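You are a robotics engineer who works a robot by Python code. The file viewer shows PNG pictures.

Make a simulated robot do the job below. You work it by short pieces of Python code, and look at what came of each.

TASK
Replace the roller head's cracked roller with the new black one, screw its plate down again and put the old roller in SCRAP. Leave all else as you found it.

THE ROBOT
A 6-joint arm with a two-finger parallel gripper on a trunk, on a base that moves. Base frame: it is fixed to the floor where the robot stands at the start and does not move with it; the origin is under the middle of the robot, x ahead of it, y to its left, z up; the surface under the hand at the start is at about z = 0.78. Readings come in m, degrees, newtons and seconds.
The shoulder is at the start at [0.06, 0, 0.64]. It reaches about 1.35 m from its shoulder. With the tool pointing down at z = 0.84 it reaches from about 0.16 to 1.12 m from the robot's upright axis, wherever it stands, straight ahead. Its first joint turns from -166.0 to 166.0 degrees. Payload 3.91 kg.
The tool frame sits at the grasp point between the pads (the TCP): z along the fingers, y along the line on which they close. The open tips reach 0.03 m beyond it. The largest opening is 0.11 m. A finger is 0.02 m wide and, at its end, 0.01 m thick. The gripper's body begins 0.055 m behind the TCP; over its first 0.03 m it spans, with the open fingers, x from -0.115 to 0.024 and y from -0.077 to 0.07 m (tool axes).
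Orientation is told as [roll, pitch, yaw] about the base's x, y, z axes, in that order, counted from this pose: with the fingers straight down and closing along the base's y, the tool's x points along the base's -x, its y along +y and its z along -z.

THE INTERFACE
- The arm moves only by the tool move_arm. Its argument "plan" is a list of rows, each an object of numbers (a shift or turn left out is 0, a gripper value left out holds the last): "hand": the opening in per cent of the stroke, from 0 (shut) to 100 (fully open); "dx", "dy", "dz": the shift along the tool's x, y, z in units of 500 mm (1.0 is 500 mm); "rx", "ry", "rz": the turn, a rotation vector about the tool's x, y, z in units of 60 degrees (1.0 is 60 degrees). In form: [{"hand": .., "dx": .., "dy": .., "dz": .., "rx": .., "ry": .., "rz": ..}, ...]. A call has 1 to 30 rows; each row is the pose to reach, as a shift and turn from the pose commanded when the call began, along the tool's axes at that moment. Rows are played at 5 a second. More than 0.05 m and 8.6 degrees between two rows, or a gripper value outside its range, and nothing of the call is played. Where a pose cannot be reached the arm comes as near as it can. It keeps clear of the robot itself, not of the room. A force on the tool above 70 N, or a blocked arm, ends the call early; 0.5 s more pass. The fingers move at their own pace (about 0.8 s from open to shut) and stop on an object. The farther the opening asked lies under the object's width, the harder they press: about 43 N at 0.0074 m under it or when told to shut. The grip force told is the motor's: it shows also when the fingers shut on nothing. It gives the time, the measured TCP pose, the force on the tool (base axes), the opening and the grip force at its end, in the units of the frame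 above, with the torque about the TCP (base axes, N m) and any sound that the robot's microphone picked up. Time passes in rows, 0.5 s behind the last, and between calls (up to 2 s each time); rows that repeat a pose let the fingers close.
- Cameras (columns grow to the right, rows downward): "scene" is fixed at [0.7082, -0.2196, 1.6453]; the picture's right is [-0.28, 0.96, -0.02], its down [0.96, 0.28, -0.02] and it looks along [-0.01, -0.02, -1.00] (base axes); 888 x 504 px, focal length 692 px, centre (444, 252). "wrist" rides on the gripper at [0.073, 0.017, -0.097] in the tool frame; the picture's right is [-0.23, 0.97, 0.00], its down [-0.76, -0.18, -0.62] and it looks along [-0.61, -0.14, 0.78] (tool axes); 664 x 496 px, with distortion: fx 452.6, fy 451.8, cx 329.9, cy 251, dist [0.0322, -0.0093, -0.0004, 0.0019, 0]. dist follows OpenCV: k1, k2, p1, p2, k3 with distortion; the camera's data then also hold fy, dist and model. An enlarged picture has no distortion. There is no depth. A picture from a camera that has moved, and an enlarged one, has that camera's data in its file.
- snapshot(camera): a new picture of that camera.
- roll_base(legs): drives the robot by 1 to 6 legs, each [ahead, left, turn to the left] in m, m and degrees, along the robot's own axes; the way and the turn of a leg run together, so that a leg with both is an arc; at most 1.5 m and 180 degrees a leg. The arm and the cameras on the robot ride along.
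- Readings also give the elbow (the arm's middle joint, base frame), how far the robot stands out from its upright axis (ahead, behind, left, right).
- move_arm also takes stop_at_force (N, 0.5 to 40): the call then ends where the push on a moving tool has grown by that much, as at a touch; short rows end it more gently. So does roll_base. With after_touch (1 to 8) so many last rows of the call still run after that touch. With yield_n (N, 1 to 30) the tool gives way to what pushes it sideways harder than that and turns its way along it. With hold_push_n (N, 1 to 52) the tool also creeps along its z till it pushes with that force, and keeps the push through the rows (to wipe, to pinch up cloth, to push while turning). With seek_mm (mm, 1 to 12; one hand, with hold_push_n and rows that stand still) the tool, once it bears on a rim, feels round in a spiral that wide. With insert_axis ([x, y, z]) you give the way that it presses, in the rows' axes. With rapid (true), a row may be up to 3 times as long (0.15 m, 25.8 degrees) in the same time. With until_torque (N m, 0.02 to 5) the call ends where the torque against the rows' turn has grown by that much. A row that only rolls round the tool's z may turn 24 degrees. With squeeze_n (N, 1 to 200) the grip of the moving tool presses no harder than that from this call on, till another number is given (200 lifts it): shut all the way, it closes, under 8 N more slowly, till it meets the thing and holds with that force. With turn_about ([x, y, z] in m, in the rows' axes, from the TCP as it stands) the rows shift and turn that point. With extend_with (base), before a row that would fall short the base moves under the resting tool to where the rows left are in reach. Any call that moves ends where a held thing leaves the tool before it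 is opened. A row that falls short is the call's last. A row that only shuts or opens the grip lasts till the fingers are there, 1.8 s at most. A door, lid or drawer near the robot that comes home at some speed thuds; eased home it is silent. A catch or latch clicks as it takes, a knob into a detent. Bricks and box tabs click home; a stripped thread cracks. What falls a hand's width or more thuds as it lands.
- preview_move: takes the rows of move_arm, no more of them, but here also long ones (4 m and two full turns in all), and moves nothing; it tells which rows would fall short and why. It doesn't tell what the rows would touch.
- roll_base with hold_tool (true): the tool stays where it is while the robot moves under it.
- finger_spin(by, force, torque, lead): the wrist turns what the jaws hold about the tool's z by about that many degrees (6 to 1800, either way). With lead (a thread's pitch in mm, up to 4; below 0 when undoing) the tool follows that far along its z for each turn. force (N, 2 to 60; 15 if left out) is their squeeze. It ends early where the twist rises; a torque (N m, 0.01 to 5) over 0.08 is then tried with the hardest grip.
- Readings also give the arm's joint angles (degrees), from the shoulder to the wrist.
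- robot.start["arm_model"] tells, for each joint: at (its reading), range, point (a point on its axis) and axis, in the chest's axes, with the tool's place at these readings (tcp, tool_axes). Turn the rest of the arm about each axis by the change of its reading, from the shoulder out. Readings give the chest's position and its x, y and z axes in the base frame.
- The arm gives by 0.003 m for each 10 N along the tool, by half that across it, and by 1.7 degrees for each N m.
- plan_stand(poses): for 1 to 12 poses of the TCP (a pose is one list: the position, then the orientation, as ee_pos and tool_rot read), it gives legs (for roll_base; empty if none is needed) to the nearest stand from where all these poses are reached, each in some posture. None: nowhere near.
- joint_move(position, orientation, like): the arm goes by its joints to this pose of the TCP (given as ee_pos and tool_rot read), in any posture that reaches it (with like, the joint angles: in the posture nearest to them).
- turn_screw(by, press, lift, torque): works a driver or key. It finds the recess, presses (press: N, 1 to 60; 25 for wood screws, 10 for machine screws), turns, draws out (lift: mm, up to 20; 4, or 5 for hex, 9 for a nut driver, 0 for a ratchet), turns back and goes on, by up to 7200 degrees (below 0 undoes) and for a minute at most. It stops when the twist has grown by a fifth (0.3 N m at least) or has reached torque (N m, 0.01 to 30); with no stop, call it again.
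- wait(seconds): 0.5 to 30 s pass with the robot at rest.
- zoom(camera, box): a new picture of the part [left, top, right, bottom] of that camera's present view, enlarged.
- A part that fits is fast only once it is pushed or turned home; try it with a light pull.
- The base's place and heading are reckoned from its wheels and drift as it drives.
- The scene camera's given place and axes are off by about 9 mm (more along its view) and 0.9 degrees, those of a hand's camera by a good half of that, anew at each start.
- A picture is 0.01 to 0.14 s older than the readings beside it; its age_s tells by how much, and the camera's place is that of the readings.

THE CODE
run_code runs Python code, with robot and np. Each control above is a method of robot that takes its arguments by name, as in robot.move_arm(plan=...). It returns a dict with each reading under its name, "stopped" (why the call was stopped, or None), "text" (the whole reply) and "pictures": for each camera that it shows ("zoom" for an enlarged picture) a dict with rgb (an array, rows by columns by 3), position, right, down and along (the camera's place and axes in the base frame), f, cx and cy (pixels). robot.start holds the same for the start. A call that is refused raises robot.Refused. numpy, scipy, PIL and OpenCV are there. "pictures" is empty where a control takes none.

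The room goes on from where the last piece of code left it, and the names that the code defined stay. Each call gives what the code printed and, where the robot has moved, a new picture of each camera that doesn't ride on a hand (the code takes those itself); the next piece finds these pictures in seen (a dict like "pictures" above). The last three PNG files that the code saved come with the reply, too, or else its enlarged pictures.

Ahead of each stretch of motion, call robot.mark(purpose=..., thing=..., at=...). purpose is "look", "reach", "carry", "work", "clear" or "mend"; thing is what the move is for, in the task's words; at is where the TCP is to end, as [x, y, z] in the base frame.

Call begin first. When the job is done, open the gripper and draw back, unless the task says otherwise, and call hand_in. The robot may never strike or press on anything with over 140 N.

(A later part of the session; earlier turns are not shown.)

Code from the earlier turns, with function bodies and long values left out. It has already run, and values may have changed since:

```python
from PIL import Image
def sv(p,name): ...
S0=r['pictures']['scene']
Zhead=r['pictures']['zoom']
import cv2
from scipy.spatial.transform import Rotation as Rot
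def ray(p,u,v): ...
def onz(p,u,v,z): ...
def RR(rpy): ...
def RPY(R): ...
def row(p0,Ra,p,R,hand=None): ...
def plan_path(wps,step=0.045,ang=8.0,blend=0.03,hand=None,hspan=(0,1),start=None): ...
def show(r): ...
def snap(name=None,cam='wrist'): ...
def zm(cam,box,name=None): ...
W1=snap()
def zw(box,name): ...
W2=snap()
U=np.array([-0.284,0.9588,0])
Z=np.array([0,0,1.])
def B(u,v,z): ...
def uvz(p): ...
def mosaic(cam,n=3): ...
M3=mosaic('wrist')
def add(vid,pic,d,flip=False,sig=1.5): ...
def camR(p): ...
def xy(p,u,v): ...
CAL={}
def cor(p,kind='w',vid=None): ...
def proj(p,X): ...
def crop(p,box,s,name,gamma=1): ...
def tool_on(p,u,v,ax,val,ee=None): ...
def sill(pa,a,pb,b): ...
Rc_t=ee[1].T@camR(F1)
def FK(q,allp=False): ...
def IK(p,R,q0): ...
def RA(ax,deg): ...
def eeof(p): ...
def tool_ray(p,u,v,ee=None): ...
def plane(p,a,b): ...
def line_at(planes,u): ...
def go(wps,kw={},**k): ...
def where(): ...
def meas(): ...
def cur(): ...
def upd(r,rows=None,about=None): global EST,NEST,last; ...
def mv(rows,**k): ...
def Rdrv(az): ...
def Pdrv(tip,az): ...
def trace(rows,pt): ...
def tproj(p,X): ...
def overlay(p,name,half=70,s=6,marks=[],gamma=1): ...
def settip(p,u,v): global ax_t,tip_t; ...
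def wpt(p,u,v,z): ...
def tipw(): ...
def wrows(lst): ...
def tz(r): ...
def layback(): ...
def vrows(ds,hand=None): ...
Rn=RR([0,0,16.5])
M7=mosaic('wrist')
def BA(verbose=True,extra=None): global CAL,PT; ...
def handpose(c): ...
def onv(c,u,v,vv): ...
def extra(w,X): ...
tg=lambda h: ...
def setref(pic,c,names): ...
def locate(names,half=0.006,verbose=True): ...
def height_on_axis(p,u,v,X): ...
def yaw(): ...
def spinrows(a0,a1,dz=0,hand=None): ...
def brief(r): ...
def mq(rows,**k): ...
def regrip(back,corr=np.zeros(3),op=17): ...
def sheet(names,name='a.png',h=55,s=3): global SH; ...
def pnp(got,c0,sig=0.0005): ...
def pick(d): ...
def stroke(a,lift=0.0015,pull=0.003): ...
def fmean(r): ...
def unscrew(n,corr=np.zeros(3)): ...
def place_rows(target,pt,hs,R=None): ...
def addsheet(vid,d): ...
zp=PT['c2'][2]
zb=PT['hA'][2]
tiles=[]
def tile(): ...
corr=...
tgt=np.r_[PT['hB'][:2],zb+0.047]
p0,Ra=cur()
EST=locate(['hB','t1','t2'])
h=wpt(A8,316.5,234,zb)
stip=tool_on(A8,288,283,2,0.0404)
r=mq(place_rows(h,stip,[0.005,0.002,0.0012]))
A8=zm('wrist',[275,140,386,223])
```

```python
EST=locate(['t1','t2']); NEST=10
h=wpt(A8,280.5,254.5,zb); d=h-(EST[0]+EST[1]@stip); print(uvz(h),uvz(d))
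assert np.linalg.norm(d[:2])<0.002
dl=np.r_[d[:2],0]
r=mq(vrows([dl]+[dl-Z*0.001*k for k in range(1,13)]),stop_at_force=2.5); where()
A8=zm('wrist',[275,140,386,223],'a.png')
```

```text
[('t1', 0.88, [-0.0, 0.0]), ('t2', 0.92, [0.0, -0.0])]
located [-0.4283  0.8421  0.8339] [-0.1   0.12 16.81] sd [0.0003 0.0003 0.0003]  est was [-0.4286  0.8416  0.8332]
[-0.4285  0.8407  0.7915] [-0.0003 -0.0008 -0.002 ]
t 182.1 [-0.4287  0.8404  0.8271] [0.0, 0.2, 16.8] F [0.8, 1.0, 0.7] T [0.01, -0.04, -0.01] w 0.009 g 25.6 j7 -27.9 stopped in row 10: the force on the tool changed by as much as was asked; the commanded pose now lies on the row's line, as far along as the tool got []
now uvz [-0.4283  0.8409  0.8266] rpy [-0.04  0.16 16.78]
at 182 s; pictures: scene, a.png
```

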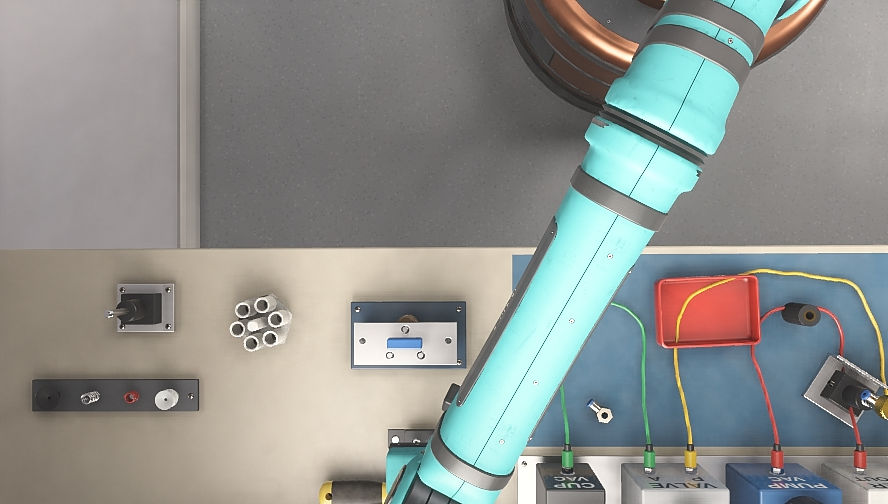

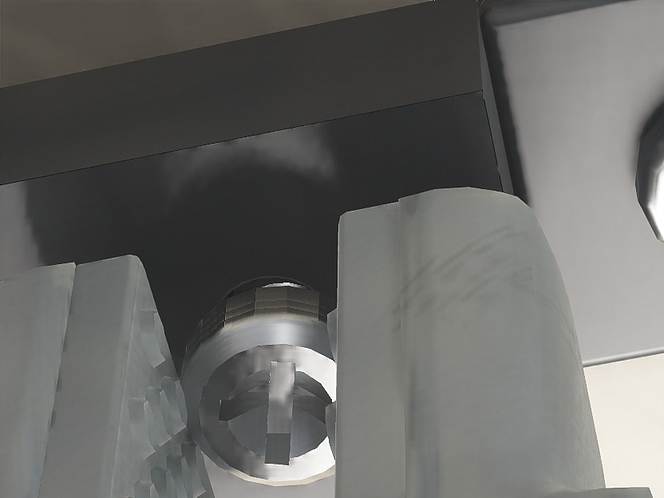

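```python
PB_park=cur()
robot.mark(purpose='clear',thing='plate screw',at=list(PB_park[0]+Z*0.03))
r=mq([dict(hand=18)])
def tri(*vs):
    A=np.zeros((3,3));b=np.zeros(3)
    for c,u,v in vs:
        o,d=ray(c,u,v); Pm=np.eye(3)-np.outer(d,d); A+=Pm; b+=Pm@o
    return np.linalg.solve(A,b)
HT=tri((cor(Zhead,'S'),407.5,309.5),(cor(M7,vid=7),1473,539),(cor(M3,vid=3),1029,441)); print(uvz(HT))
Ph=np.r_[HT[:2],zp+0.03+0.003]
robot.mark(purpose='reach',thing='plate',at=list(Ph))
p0,Ra=cur(); Rn=RR([0,0,16.6])
r=go([(p0+Z*0.035,Ra),(B(-0.445,0.79,0.905),Rn),(Ph+Z*0.034,Rn),(Ph+Z*0.017,Rn)],step=0.03,blend=0.012,hand=48,hspan=(0.15,0.6)); where()
EST=locate(['pF','c4','c3','b1','b2','t2']); NEST=10
w=snap(); im=w['rgb'].copy(); c=cor(w)
for X in (HT,): cv2.circle(im,tuple(int(round(a)) for a in proj(c,X)),2,(255,0,0),-1)
sv(dict(rgb=im),'a.png')
```

```text
t 182.6 [-0.4283  0.8398  0.8267] [0.1, 0.2, 16.8] F [0.18, -0.36, 0.72] T [0.04, -0.01, 0.01] w 0.0202 g 0.1 j7 -27.9 None []
[-0.4689  0.7128  0.8616]
t 184.9 pos [0.8163, -0.2453, 0.8958] rot [0.1, -0.4, 16.3] F [0.9, -1.2, -0.2] T [0.01, 0.01, -0.01] w 0.0514 g 0.0 stop None
    joint angles: [18.1, 19.8, 0.0, 82.9, 0.3, 76.7, -34.6]
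    joints allow a turn about the tool's z of: [200.0, -130.0]
now uvz [-0.4681  0.7127  0.895 ] rpy [ 0.07 -0.26 16.42]
[('pF', 0.85, [-0.1, 0.5]), ('b1', 0.74, [0.2, -0.5])]
located [-0.4685  0.7132  0.8957] [ 0.17 -0.4  16.24] sd [0.0004 0.0003 0.0005]  est was [-0.4681  0.7127  0.895 ]
at 185 s; pictures: scene, a.png
```

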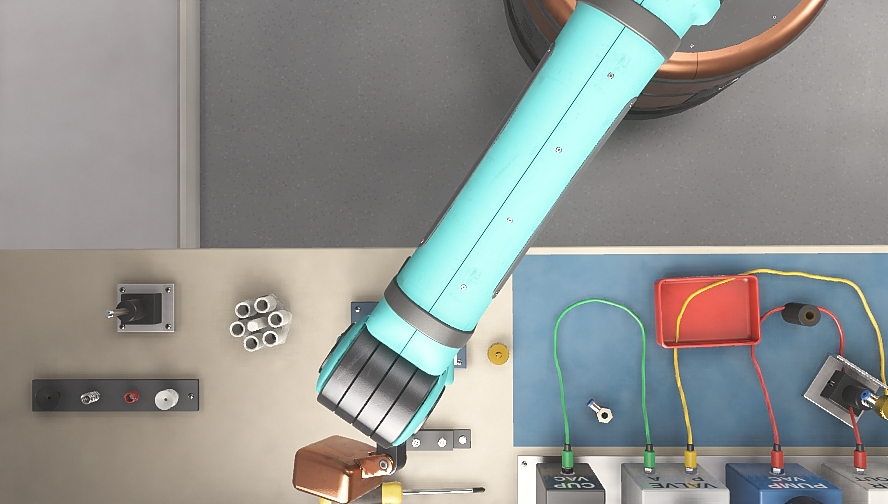

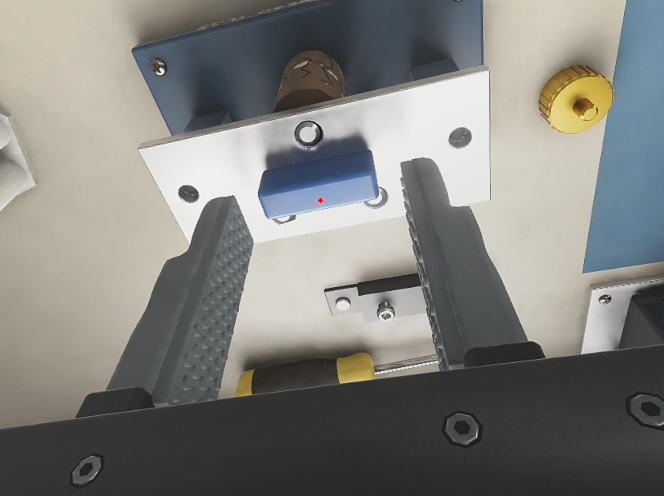

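```python
Ph=Ph-U*0.0004
r=go([(Ph,Rn)],step=0.02)
r=mq([dict(hand=0)],squeeze_n=30); Pplate=where()
MP0=mosaic('wrist'); crop(MP0,[300,0,1650,850],1,'a.png')
assert r['gripper_width']>0.03
robot.mark(purpose='carry',thing='plate',at=list(B(-0.575,0.80,0.819)))
r=mq(vrows([0.002,0.005,0.009,0.014]),stop_at_force=10); where()
MP1=mosaic('wrist'); crop(MP1,[300,0,1650,850],1,'b.png')
```

```text
t 185.9 pos [0.8166, -0.2461, 0.8756] rot [-0.3, 0.1, 16.8] F [0.0, 1.0, -0.4] T [-0.01, 0.02, -0.02] w 0.0514 g 0.1 stop None
    joint angles: [18.0, 20.3, 0.0, 84.5, -0.3, 75.0, -34.7]
    joints allow a turn about the tool's z of: [200.0, -130.0]
t 186.7 [-0.4686  0.7126  0.8764] [-0.3, 0.1, 16.8] F [0.38, -1.56, -0.12] T [-0.02, 0.04, 0.02] w 0.0388 g 28.7 j7 -34.8 None []
now uvz [-0.469   0.7128  0.8767] rpy [-0.09  0.04 16.67]
t 188.0 [-0.4683  0.7139  0.8893] [-0.2, 0.1, 16.8] F [0.3, -0.6, -1.4] T [0.01, -0.02, -0.04] w 0.0388 g 28.5 j7 -34.8 None []
now uvz [-0.469   0.7129  0.8904] rpy [-0.1   0.06 16.7 ]
at 188 s; pictures: scene, a.png, b.png
```

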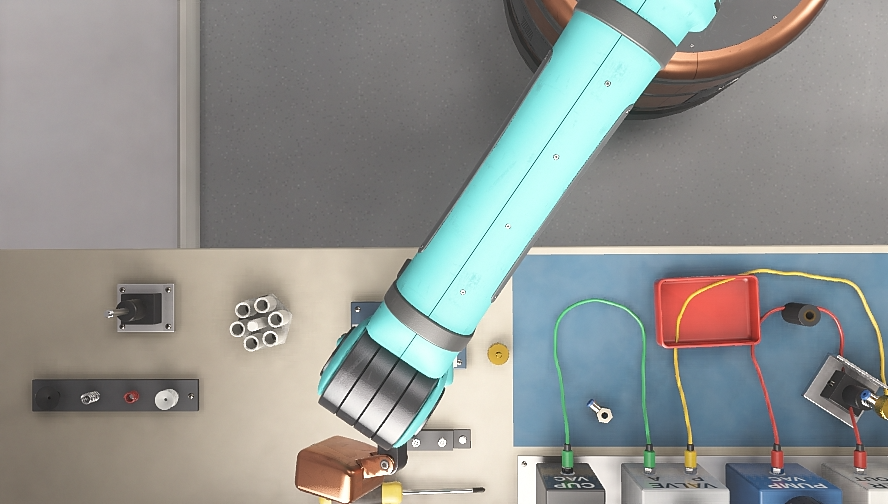

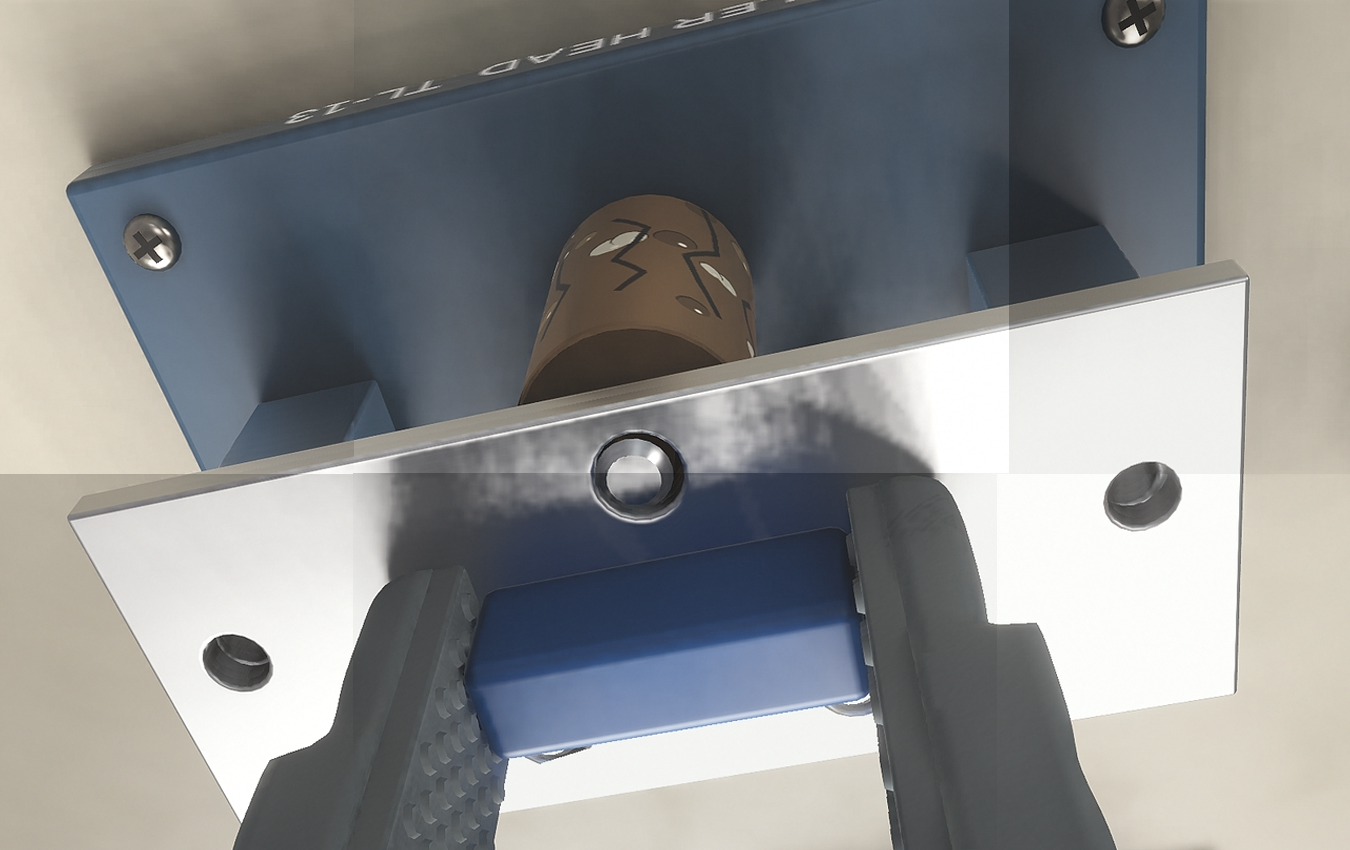

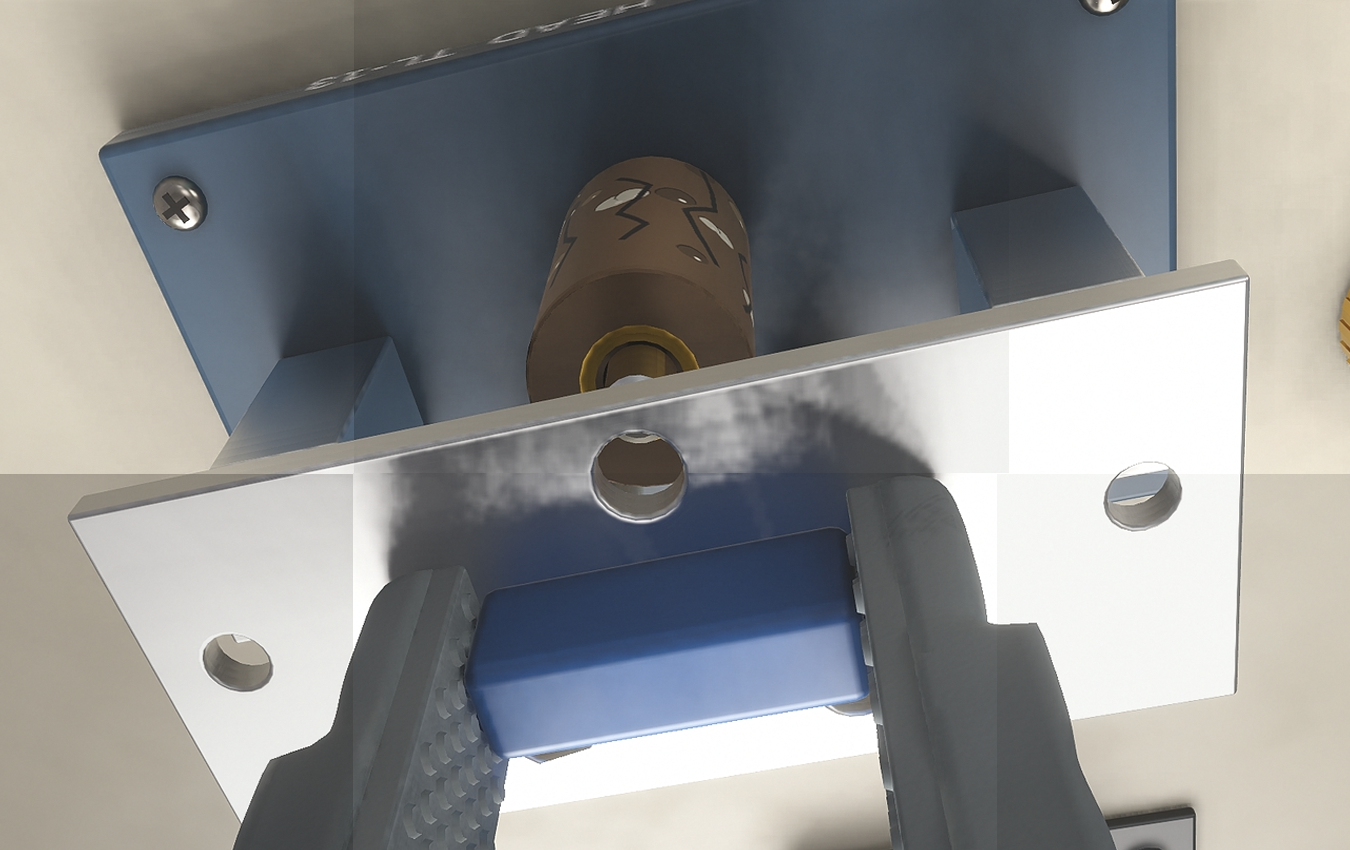

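```python
Pdown=B(-0.575,0.80,0.8175)
r=go([(B(-0.485,0.745,0.905),Rn),(B(-0.56,0.80,0.89),Rn),(Pdown+Z*0.03,Rn),(Pdown+Z*0.006,Rn)],step=0.035,blend=0.02)
r=mq(vrows([-0.002,-0.004,-0.0055,-0.007,-0.0085,-0.010,-0.0115]),stop_at_force=3); Pdown,Rdown=where()
assert r['stopped']
robot.mark(purpose='clear',thing='plate',at=list(Pdown+Z*0.04))
r=mq([dict(hand=47)]); _=snap('b.png')
Pr=np.r_[PT['pF'][:2],0.848]
robot.mark(purpose='reach',thing='cracked roller',at=list(Pr))
r=go([(Pdown+Z*0.045,Rn),(B(-0.54,0.775,0.895),Rn),(Pr+Z*0.052,Rn),(Pr+Z*0.032,Rn)],step=0.035,blend=0.015,hand=35,hspan=(0.35,0.8)); where()
M9=mosaic('wrist'); sv(M9,'a.png')
```

```text
t 190.2 pos [0.9296, -0.3236, 0.8241] rot [-0.2, 0.1, 16.8] F [0.6, -0.2, -0.5] T [-0.03, -0.02, 0.0] w 0.0388 g 28.6 stop None
    joint angles: [20.4, 34.9, 0.0, 66.7, -0.2, 78.2, -37.2]
    joints allow a turn about the tool's z of: [210.0, -130.0]
t 192.2 [-0.5749  0.7992  0.8143] [-0.2, 0.1, 16.8] F [-1.3, 0.4, 1.3] T [-0.03, -0.02, -0.02] w 0.0388 g 28.7 j7 -37.2 stopped in row 7: the force on the tool changed by as much as was asked; the commanded pose now lies on the row's line, as far along as the tool got []
now uvz [-0.5751  0.7992  0.8146] rpy [-0.09  0.14 16.8 ]
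t 193.0 [-0.5752  0.799   0.814 ] [0.1, 0.2, 16.4] F [-0.01, 0.18, -0.25] T [0.0, -0.02, -0.01] w 0.0521 g 0.0 j7 -36.8 None []
t 195.2 pos [0.8018, -0.2513, 0.8806] rot [0.0, -0.1, 16.6] F [0.0, 0.3, -0.4] T [0.0, -0.02, 0.06] w 0.0382 g 0.0 stop None
    joint angles: [18.7, 19.0, 0.0, 85.9, 0.0, 74.8, -35.4]
    joints allow a turn about the tool's z of: [200.0, -130.0]
now uvz [-0.469   0.6975  0.8803] rpy [-0.04 -0.07 16.64]
at 195 s; pictures: scene, b.png, a.png
```

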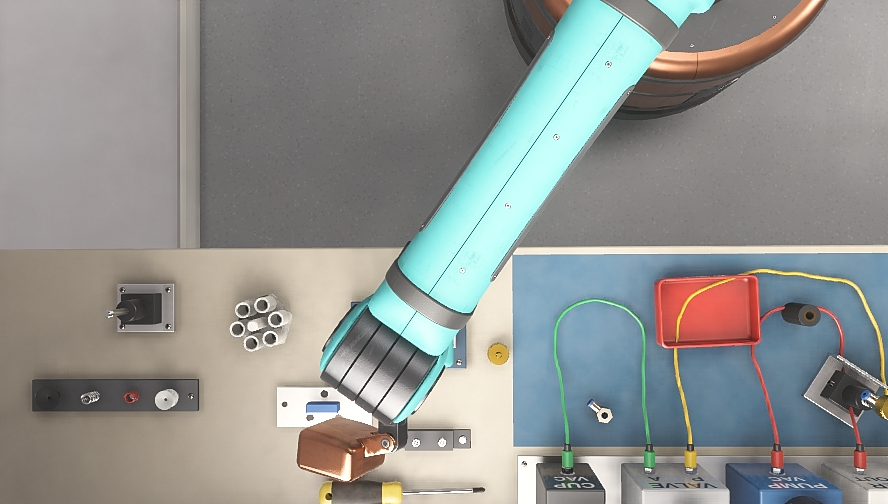

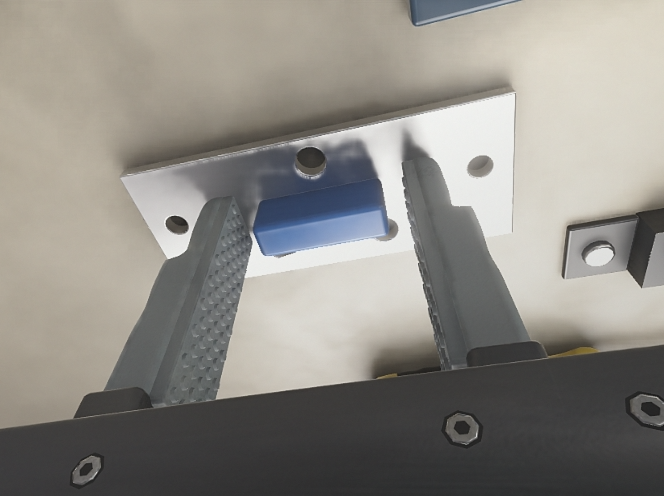

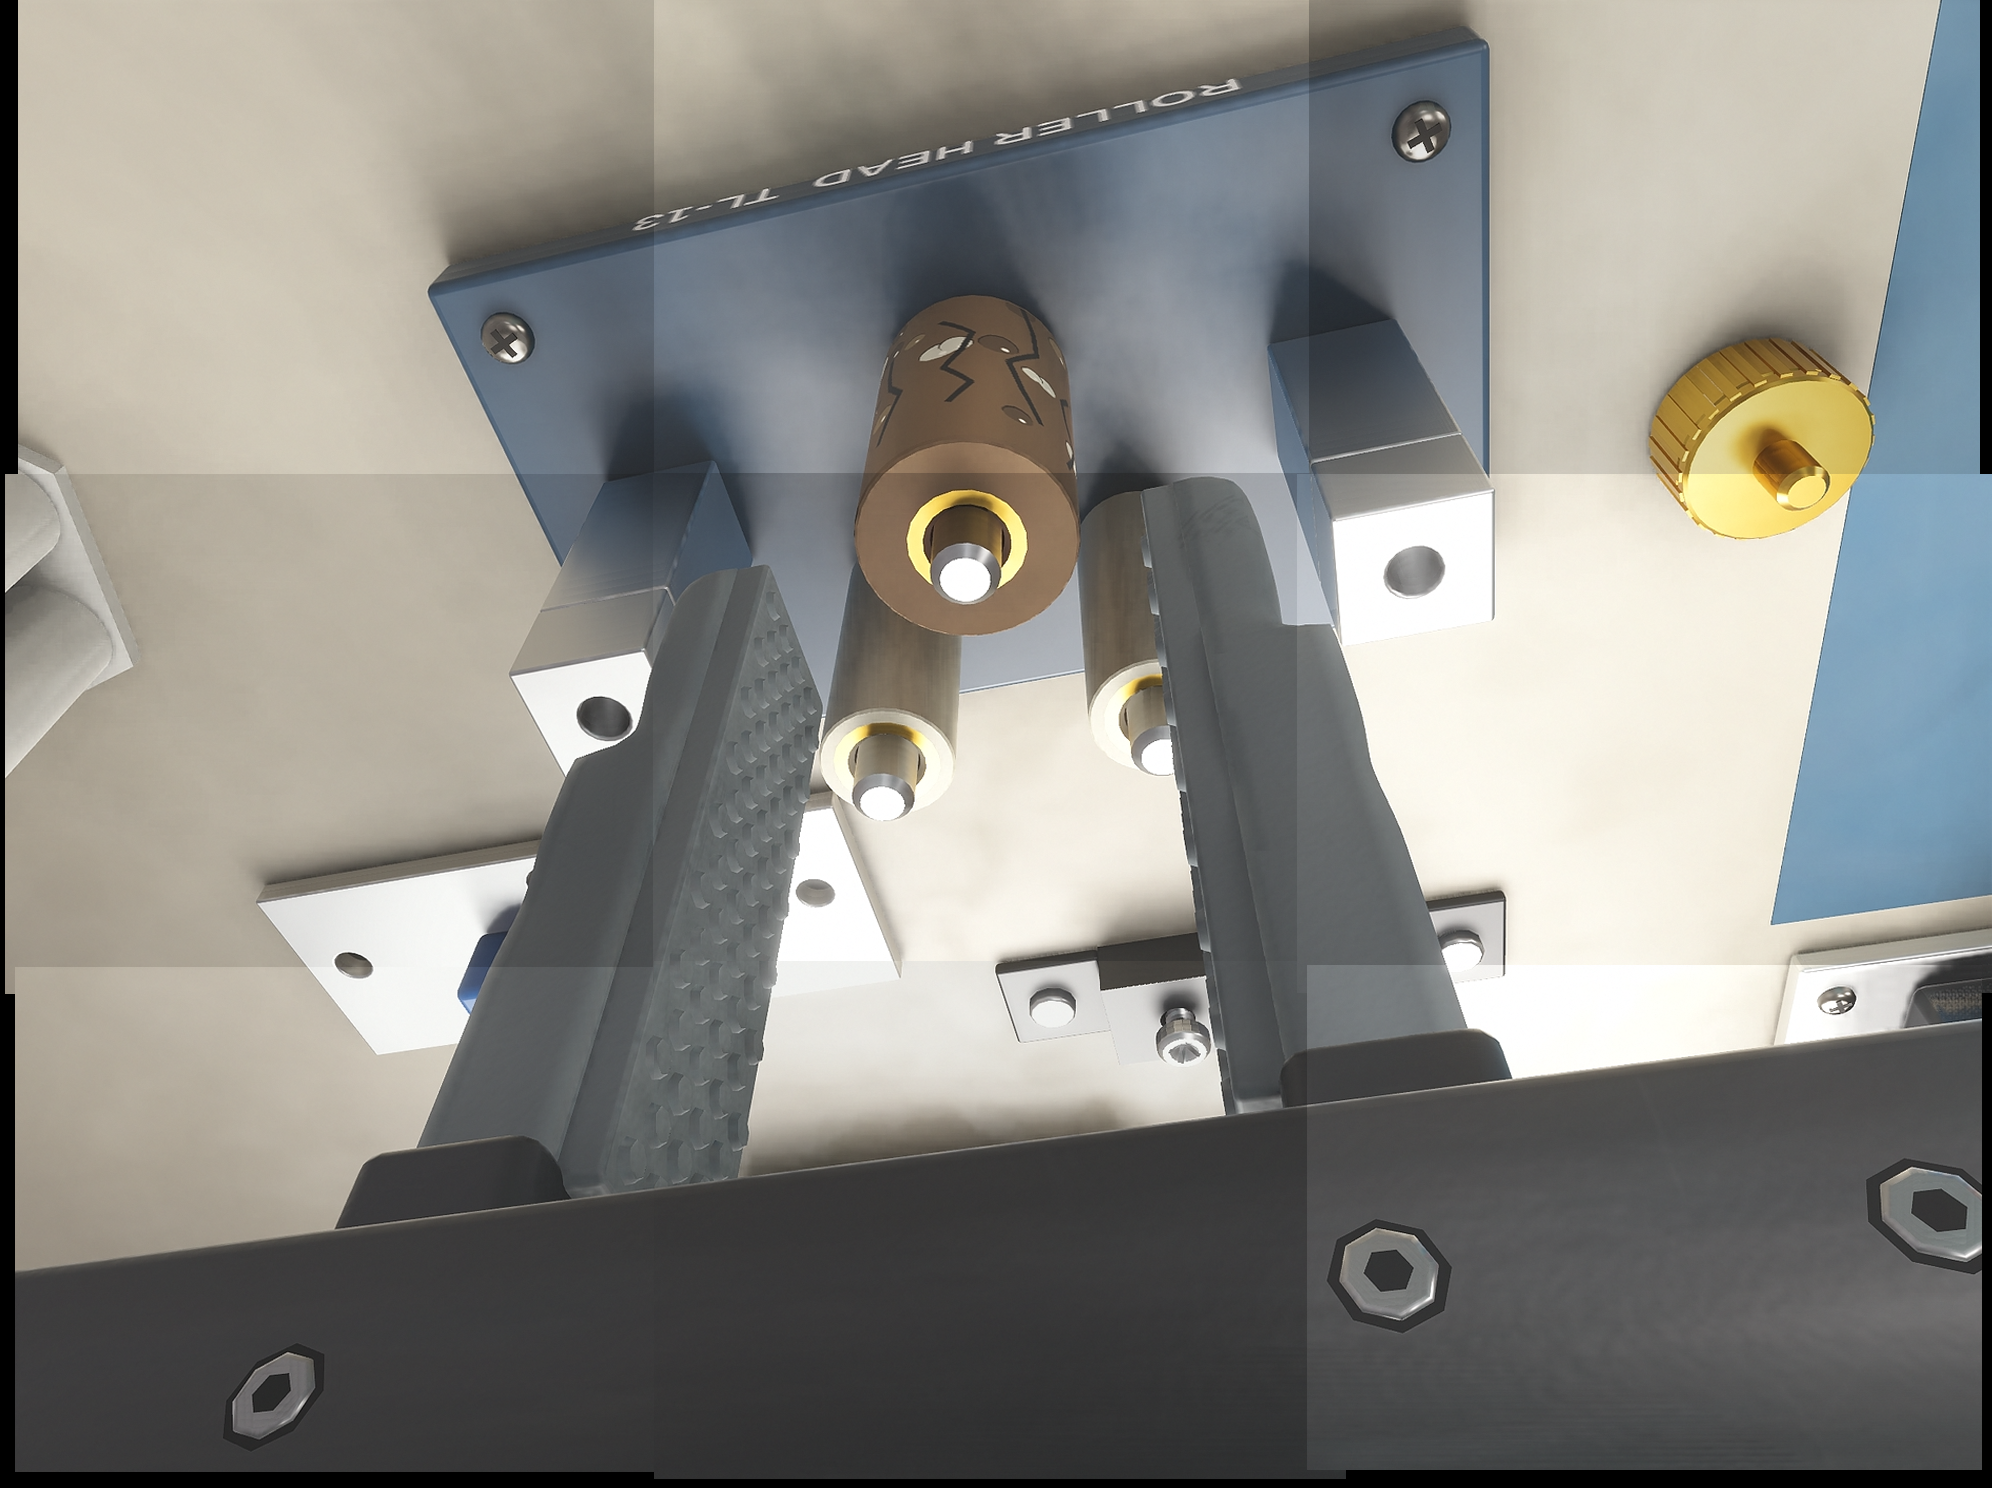

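```python
d9=dict(pF=(965,579),pA=(882,802),b1=(504,343),b2=(1423,135),t1=(1052,1009),m2=(1771,924))
add(9,M9,d9); BA(False,extra)
EST=handpose(cor(M9,vid=9)); NEST=10; where()
c9=cor(M9,vid=9); zpost=PT['pF'][2]-0.0054
print('post holes',uvz(onz(c9,604,718,zpost)),uvz(onz(c9,1414,571,zpost)),'roller top',height_on_axis(M9,967,541,PT['pF']),uvz(PT['pF']))
setref(M9,c9,['b1','b2','m2'])
Pr=np.r_[PT['pF'][:2],0.846]
r=go([(Pr,Rn)],step=0.025)
r=mq([dict(hand=0)],squeeze_n=20); Pr_act=where(); assert r['gripper_width']>0.02
RO0=zm('wrist',[240,120,406,300],'b.png')
robot.mark(purpose='carry',thing='cracked roller',at=list(B(-0.095,0.682,0.838)))
r=mq(vrows([0.003,0.01,0.02,0.032,0.045,0.058,0.068])); where()
RO1=zm('wrist',[220,60,430,300],'a.png')
cs=cor(S0,'S')
for q in [(655,279),(758,275),(761,344),(658,349)]: print(uvz(onz(cs,*q,0.81)))
print(uvz(onz(cs,715,318,0.783)))
```

```text
w [ 0.0032 -0.0051 -0.0009  0.0023 -0.0036 -0.0109] [0.0002 0.0004 0.0006 0.0013 0.0013 0.0011]
S [ 0.0055  0.0036 -0.0051 -0.0002 -0.0052  0.0027] [0.0014 0.0015 0.0013 0.0018 0.0017 0.0014]
rms 0.7494318577931055
  out 1 c3 [ 3.9766 -0.4759]
  out 1 c2 [ 3.9831 -0.5656]
now uvz [-0.4683  0.6973  0.8808] rpy [-0.09 -0.2  16.65]
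post holes [-0.52    0.7113  0.8388] [-0.4193  0.711   0.8388] roller top [-0.4696  0.6979  0.8356] [-0.4695  0.6979  0.8442]
t 196.5 pos [0.8032, -0.2523, 0.8456] rot [0.0, -0.1, 16.6] F [-0.1, 0.5, 0.0] T [0.02, 0.0, 0.03] w 0.0382 g 0.0 stop None
    joint angles: [18.9, 19.9, 0.0, 88.3, 0.0, 71.6, -35.5]
    joints allow a turn about the tool's z of: [200.0, -130.0]
t 197.9 [-0.4698  0.6972  0.8469] [0.0, 0.0, 16.6] F [-0.45, 1.68, 0.38] T [0.11, 0.01, 0.0] w 0.0246 g 17.0 j7 -35.5 None []
now uvz [-0.47    0.6979  0.8462] rpy [-0.01 -0.03 16.6 ]
t 200.0 [-0.4688  0.6996  0.9148] [0.1, 0.2, 16.6] F [-0.3, 0.3, -0.5] T [-0.02, -0.01, 0.0] w 0.0246 g 16.8 j7 -35.3 None []
now uvz [-0.4696  0.6983  0.9145] rpy [ 0.03  0.04 16.6 ]
[-0.1704  0.6405  0.81  ]
[-0.0474  0.636   0.81  ]
[-0.0446  0.7187  0.81  ]
[-0.1674  0.7247  0.81  ]
[-0.0892  0.6897  0.783 ]
at 200 s; pictures: scene, b.png, a.png
```

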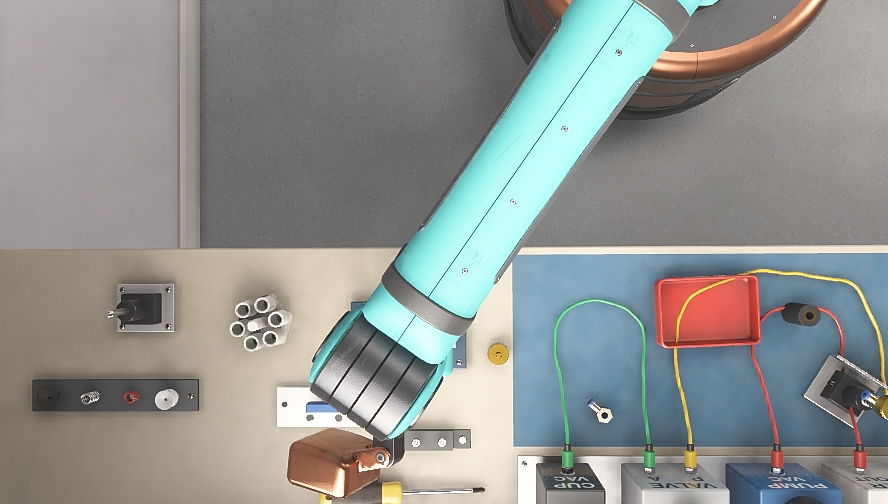

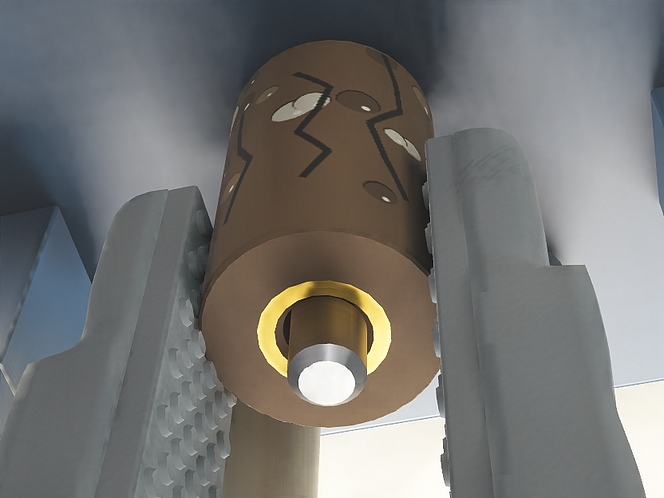

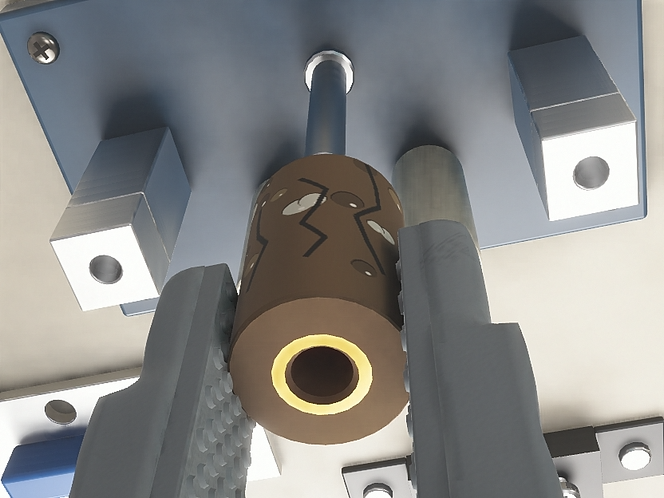

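```python
fl=lambda u,v:(663-u/2,495-v/2)
print('sample top',uvz(tri((cor(W1,vid=1),*fl(408,549)),(cor(W2,vid=2),*fl(824,620)))),'nr',uvz(PT['nr']))
Rs=RR([0,0,5]); Ps=B(-0.098,0.687,0.837)
r=go([(B(-0.40,0.695,0.925),Rn),(B(-0.115,0.687,0.91),Rs),(Ps+Z*0.03,Rs),(Ps+Z*0.008,Rs)],step=0.045,blend=0.025)
_=snap('b.png')
r=mq(vrows(list(-np.arange(1,9)*0.002)),stop_at_force=2.5); Ps,_=where(); assert r['stopped']
_=snap('a.png')
```

```text
sample top [0.0634 0.7825 0.9099] nr [0.0071 0.6838 0.8231]
t 203.9 pos [0.6862, 0.0992, 0.8433] rot [0.0, 0.3, 5.0] F [0.1, 0.0, -0.9] T [-0.05, 0.01, 0.01] w 0.0246 g 16.9 stop None
    joint angles: [-9.0, 6.3, 0.0, 106.8, -0.1, 66.9, 4.1]
    joints allow a turn about the tool's z of: [160.0, -170.0]
t 205.5 [-0.1007  0.6882  0.8374] [0.0, 0.3, 5.0] F [0.1, -0.2, 1.3] T [0.0, -0.01, 0.03] w 0.0246 g 16.4 j7 4.1 stopped in row 6: the force on the tool changed by as much as was asked; the commanded pose now lies on the row's line, as far along as the tool got []
now uvz [-0.1003  0.689   0.8373] rpy [-0.06  0.27  5.01]
at 206 s; pictures: scene, b.png, a.png
```

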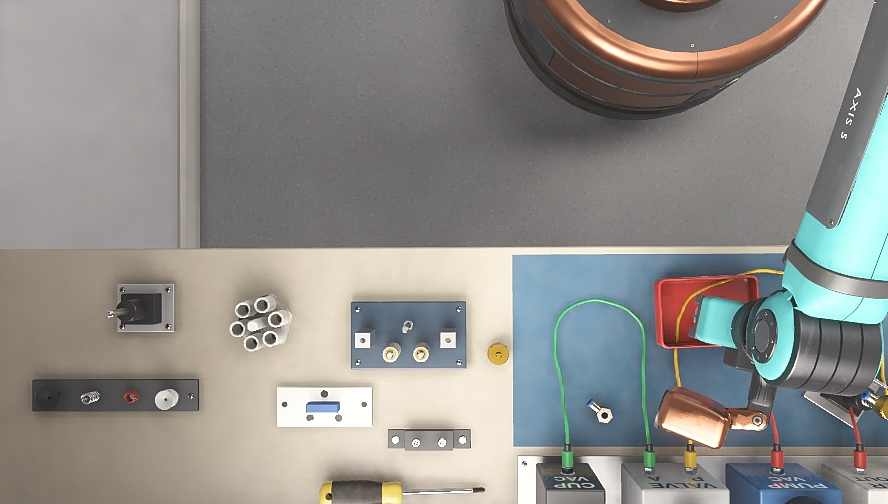

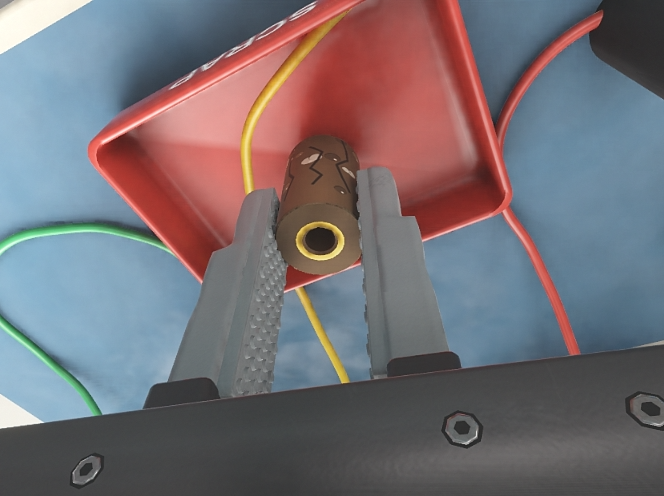

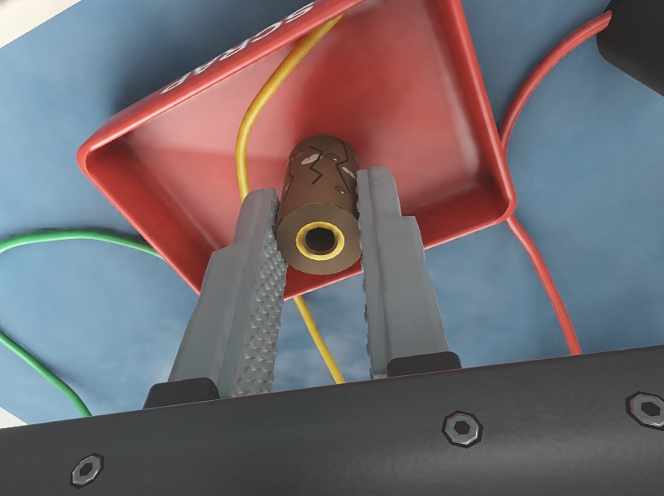

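```python
Sopen=zm('scene',[270,290,492,416+14],'c.png')
robot.mark(purpose='clear',thing='cracked roller',at=list(Ps+Z*0.04))
r=mq([dict(hand=36)])
Rr=RR([0,0,-4]); Pn=np.r_[PT['nr'][:2],0.831]
robot.mark(purpose='reach',thing='new black roller',at=list(Pn))
r=go([(Ps+Z*0.045,Rs),(Pn+Z*0.055-U*0.01,Rr),(Pn+Z*0.032,Rr)],step=0.035,blend=0.012); where()
N1=zm('wrist',[240,100,406,225],'a.png'); _=snap('b.png')
```

```text
t 206.1 [-0.1006  0.6882  0.837 ] [0.0, 0.3, 5.0] F [0.15, -0.48, 0.4] T [0.01, 0.01, 0.01] w 0.04 g 0.1 j7 4.1 None []
t 208.0 pos [0.6526, 0.2038, 0.8649] rot [0.1, -0.1, -3.9] F [0.4, -0.3, -0.8] T [0.0, -0.01, -0.05] w 0.04 g 0.1 stop None
    joint angles: [-19.0, 4.8, 0.0, 106.4, 0.0, 68.7, 22.8]
    joints allow a turn about the tool's z of: [150.0, -190.0]
now uvz [0.01   0.6838 0.8647] rpy [ 0.04 -0.07 -3.87]
at 208 s; pictures: scene, c.png, a.png, b.png
```

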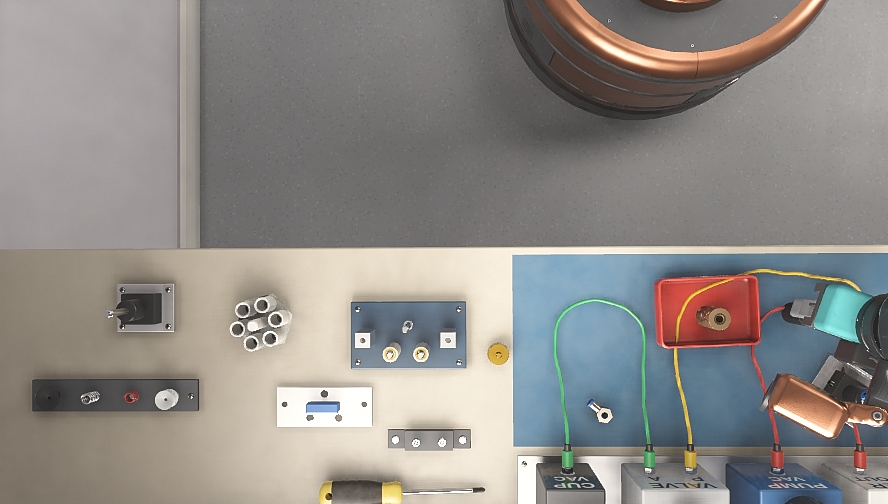

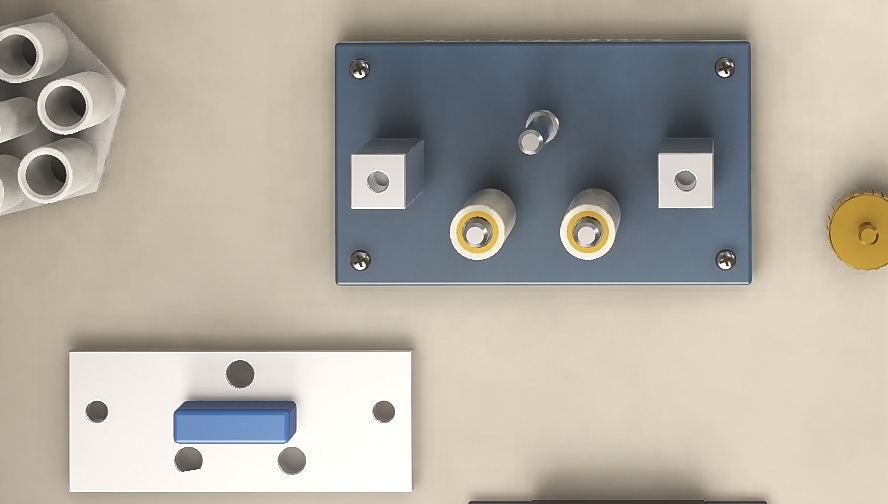

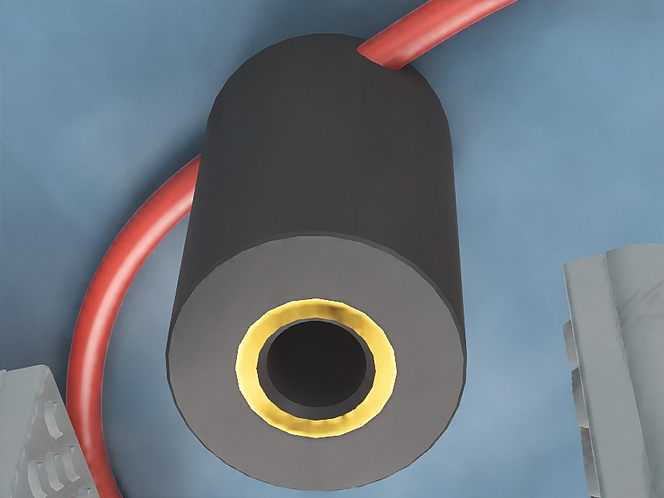

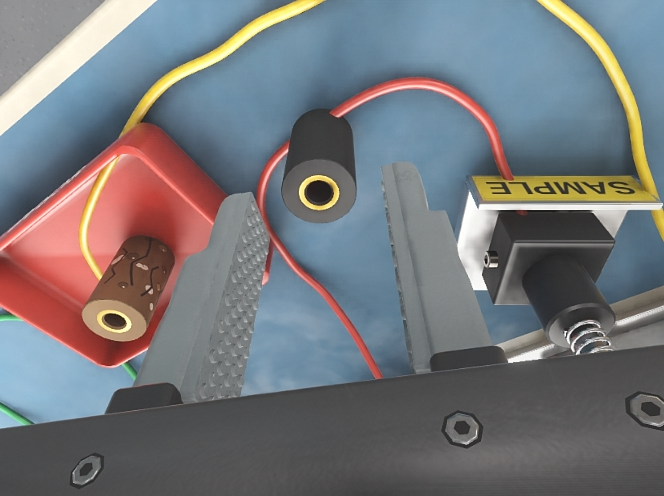

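```python
dep=(B(-0.4696,0.6979,0.8356)-c9['position'])@c9['along']; D=223*dep/M9['f']; print('D',D)
o,d=tool_ray(N1,316.5,368); al=(Rc_t@Rot.from_rotvec(CAL['w'][3:]).as_matrix())[:,2]
X=o+d*(D*N1['f']/300)/(d@al); p0,Ra=cur(); NR=p0+Ra@X; print(X,uvz(NR),uvz(wpt(N1,316.5,368,0.823)))
NR=(NR+wpt(N1,316.5,368,0.823))/2
Pn=NR+Z*0.008
r=go([(Pn+Z*0.02,Rr),(Pn,Rr)],step=0.02,blend=0.005,kw=dict(stop_at_force=5)); assert not r['stopped']
r=mq([dict(hand=0)],squeeze_n=25); where(); assert r['gripper_width']>0.02
N2=zm('wrist',[240,120,406,300],'b.png')
robot.mark(purpose='carry',thing='new black roller',at=list(Pr))
r=mq(vrows([0.004,0.012,0.028,0.048,0.065])); _=snap('a.png')
```

```text
D 0.026146278615458665
[-0.002  -0.0019  0.0417] [0.0075 0.6851 0.823 ] [0.0075 0.6851 0.823 ]
t 209.9 pos [0.6543, 0.1981, 0.8303] rot [0.0, 0.1, -4.4] F [-0.1, -0.6, -0.7] T [0.0, 0.03, 0.0] w 0.04 g 0.1 stop None
    joint angles: [-18.6, 6.0, 0.0, 108.8, 0.0, 65.2, 22.9]
    joints allow a turn about the tool's z of: [150.0, -190.0]
t 210.9 [0.0041 0.6841 0.8299] [-0.1, 0.1, -4.4] F [-0.16, 0.03, 0.44] T [-0.07, -0.02, 0.0] w 0.0248 g 23.8 j7 23.0 None []
now uvz [0.0058 0.6845 0.8306] rpy [ 0.    0.03 -4.25]
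t 212.4 [0.007  0.6842 0.895 ] [-0.2, 0.3, -4.3] F [-1.2, -0.2, 0.0] T [0.0, 0.02, 0.01] w 0.0245 g 23.8 j7 23.2 None []
at 212 s; pictures: scene, b.png, a.png
```

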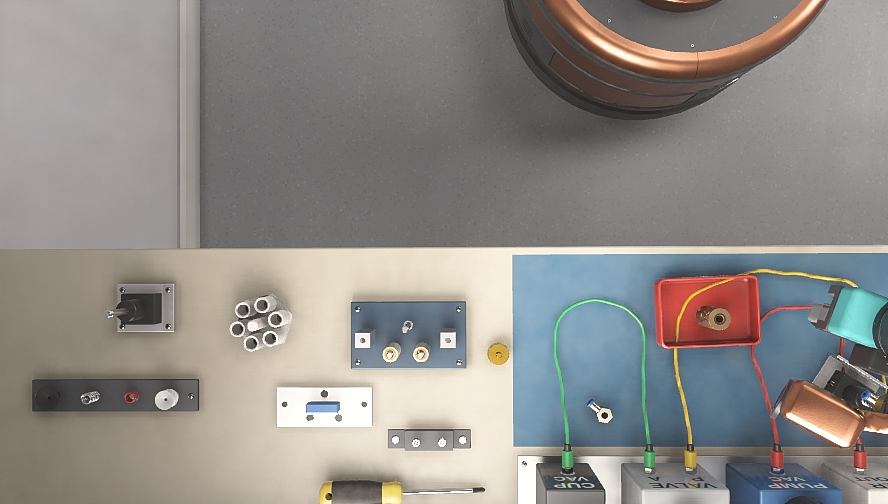

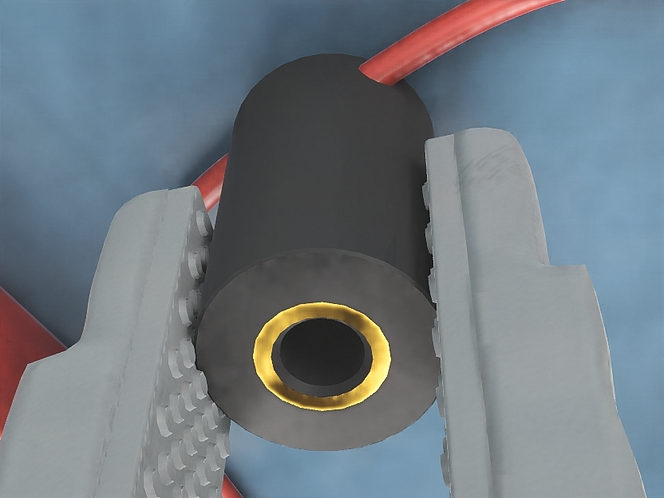

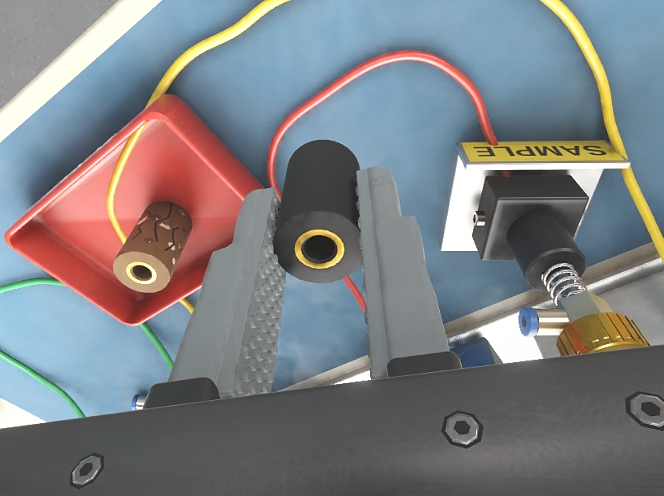

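```python
tgt=np.r_[PT['pF'][:2],0.903]
r=go([(B(-0.06,0.685,0.925),Rr),(B(-0.44,0.697,0.928),Rn),(tgt+Z*0.01,Rn),(tgt,Rn)],step=0.045,blend=0.02); where()
N3=zm('wrist',[240,120,406,300],'b.png'); _=snap('c.png')
PT['tA']=onz(c9,604,718,zpost); PT['tB']=onz(c9,1414,571,zpost)
sheet(['b1','b2','tA','tB','m2','t1','t2','ps'])
```

```text
t 216.5 pos [0.8025, -0.2529, 0.9027] rot [-0.1, 0.0, 16.6] F [-0.3, 0.1, -0.7] T [0.01, 0.0, 0.0] w 0.0245 g 23.4 stop None
    joint angles: [18.9, 18.8, 0.0, 83.8, -0.1, 77.1, -35.4]
    joints allow a turn about the tool's z of: [200.0, -130.0]
now uvz [-0.4706  0.6977  0.9027] rpy [-0.06 -0.04 16.57]
at 216 s; pictures: scene, b.png, c.png, a.png
```

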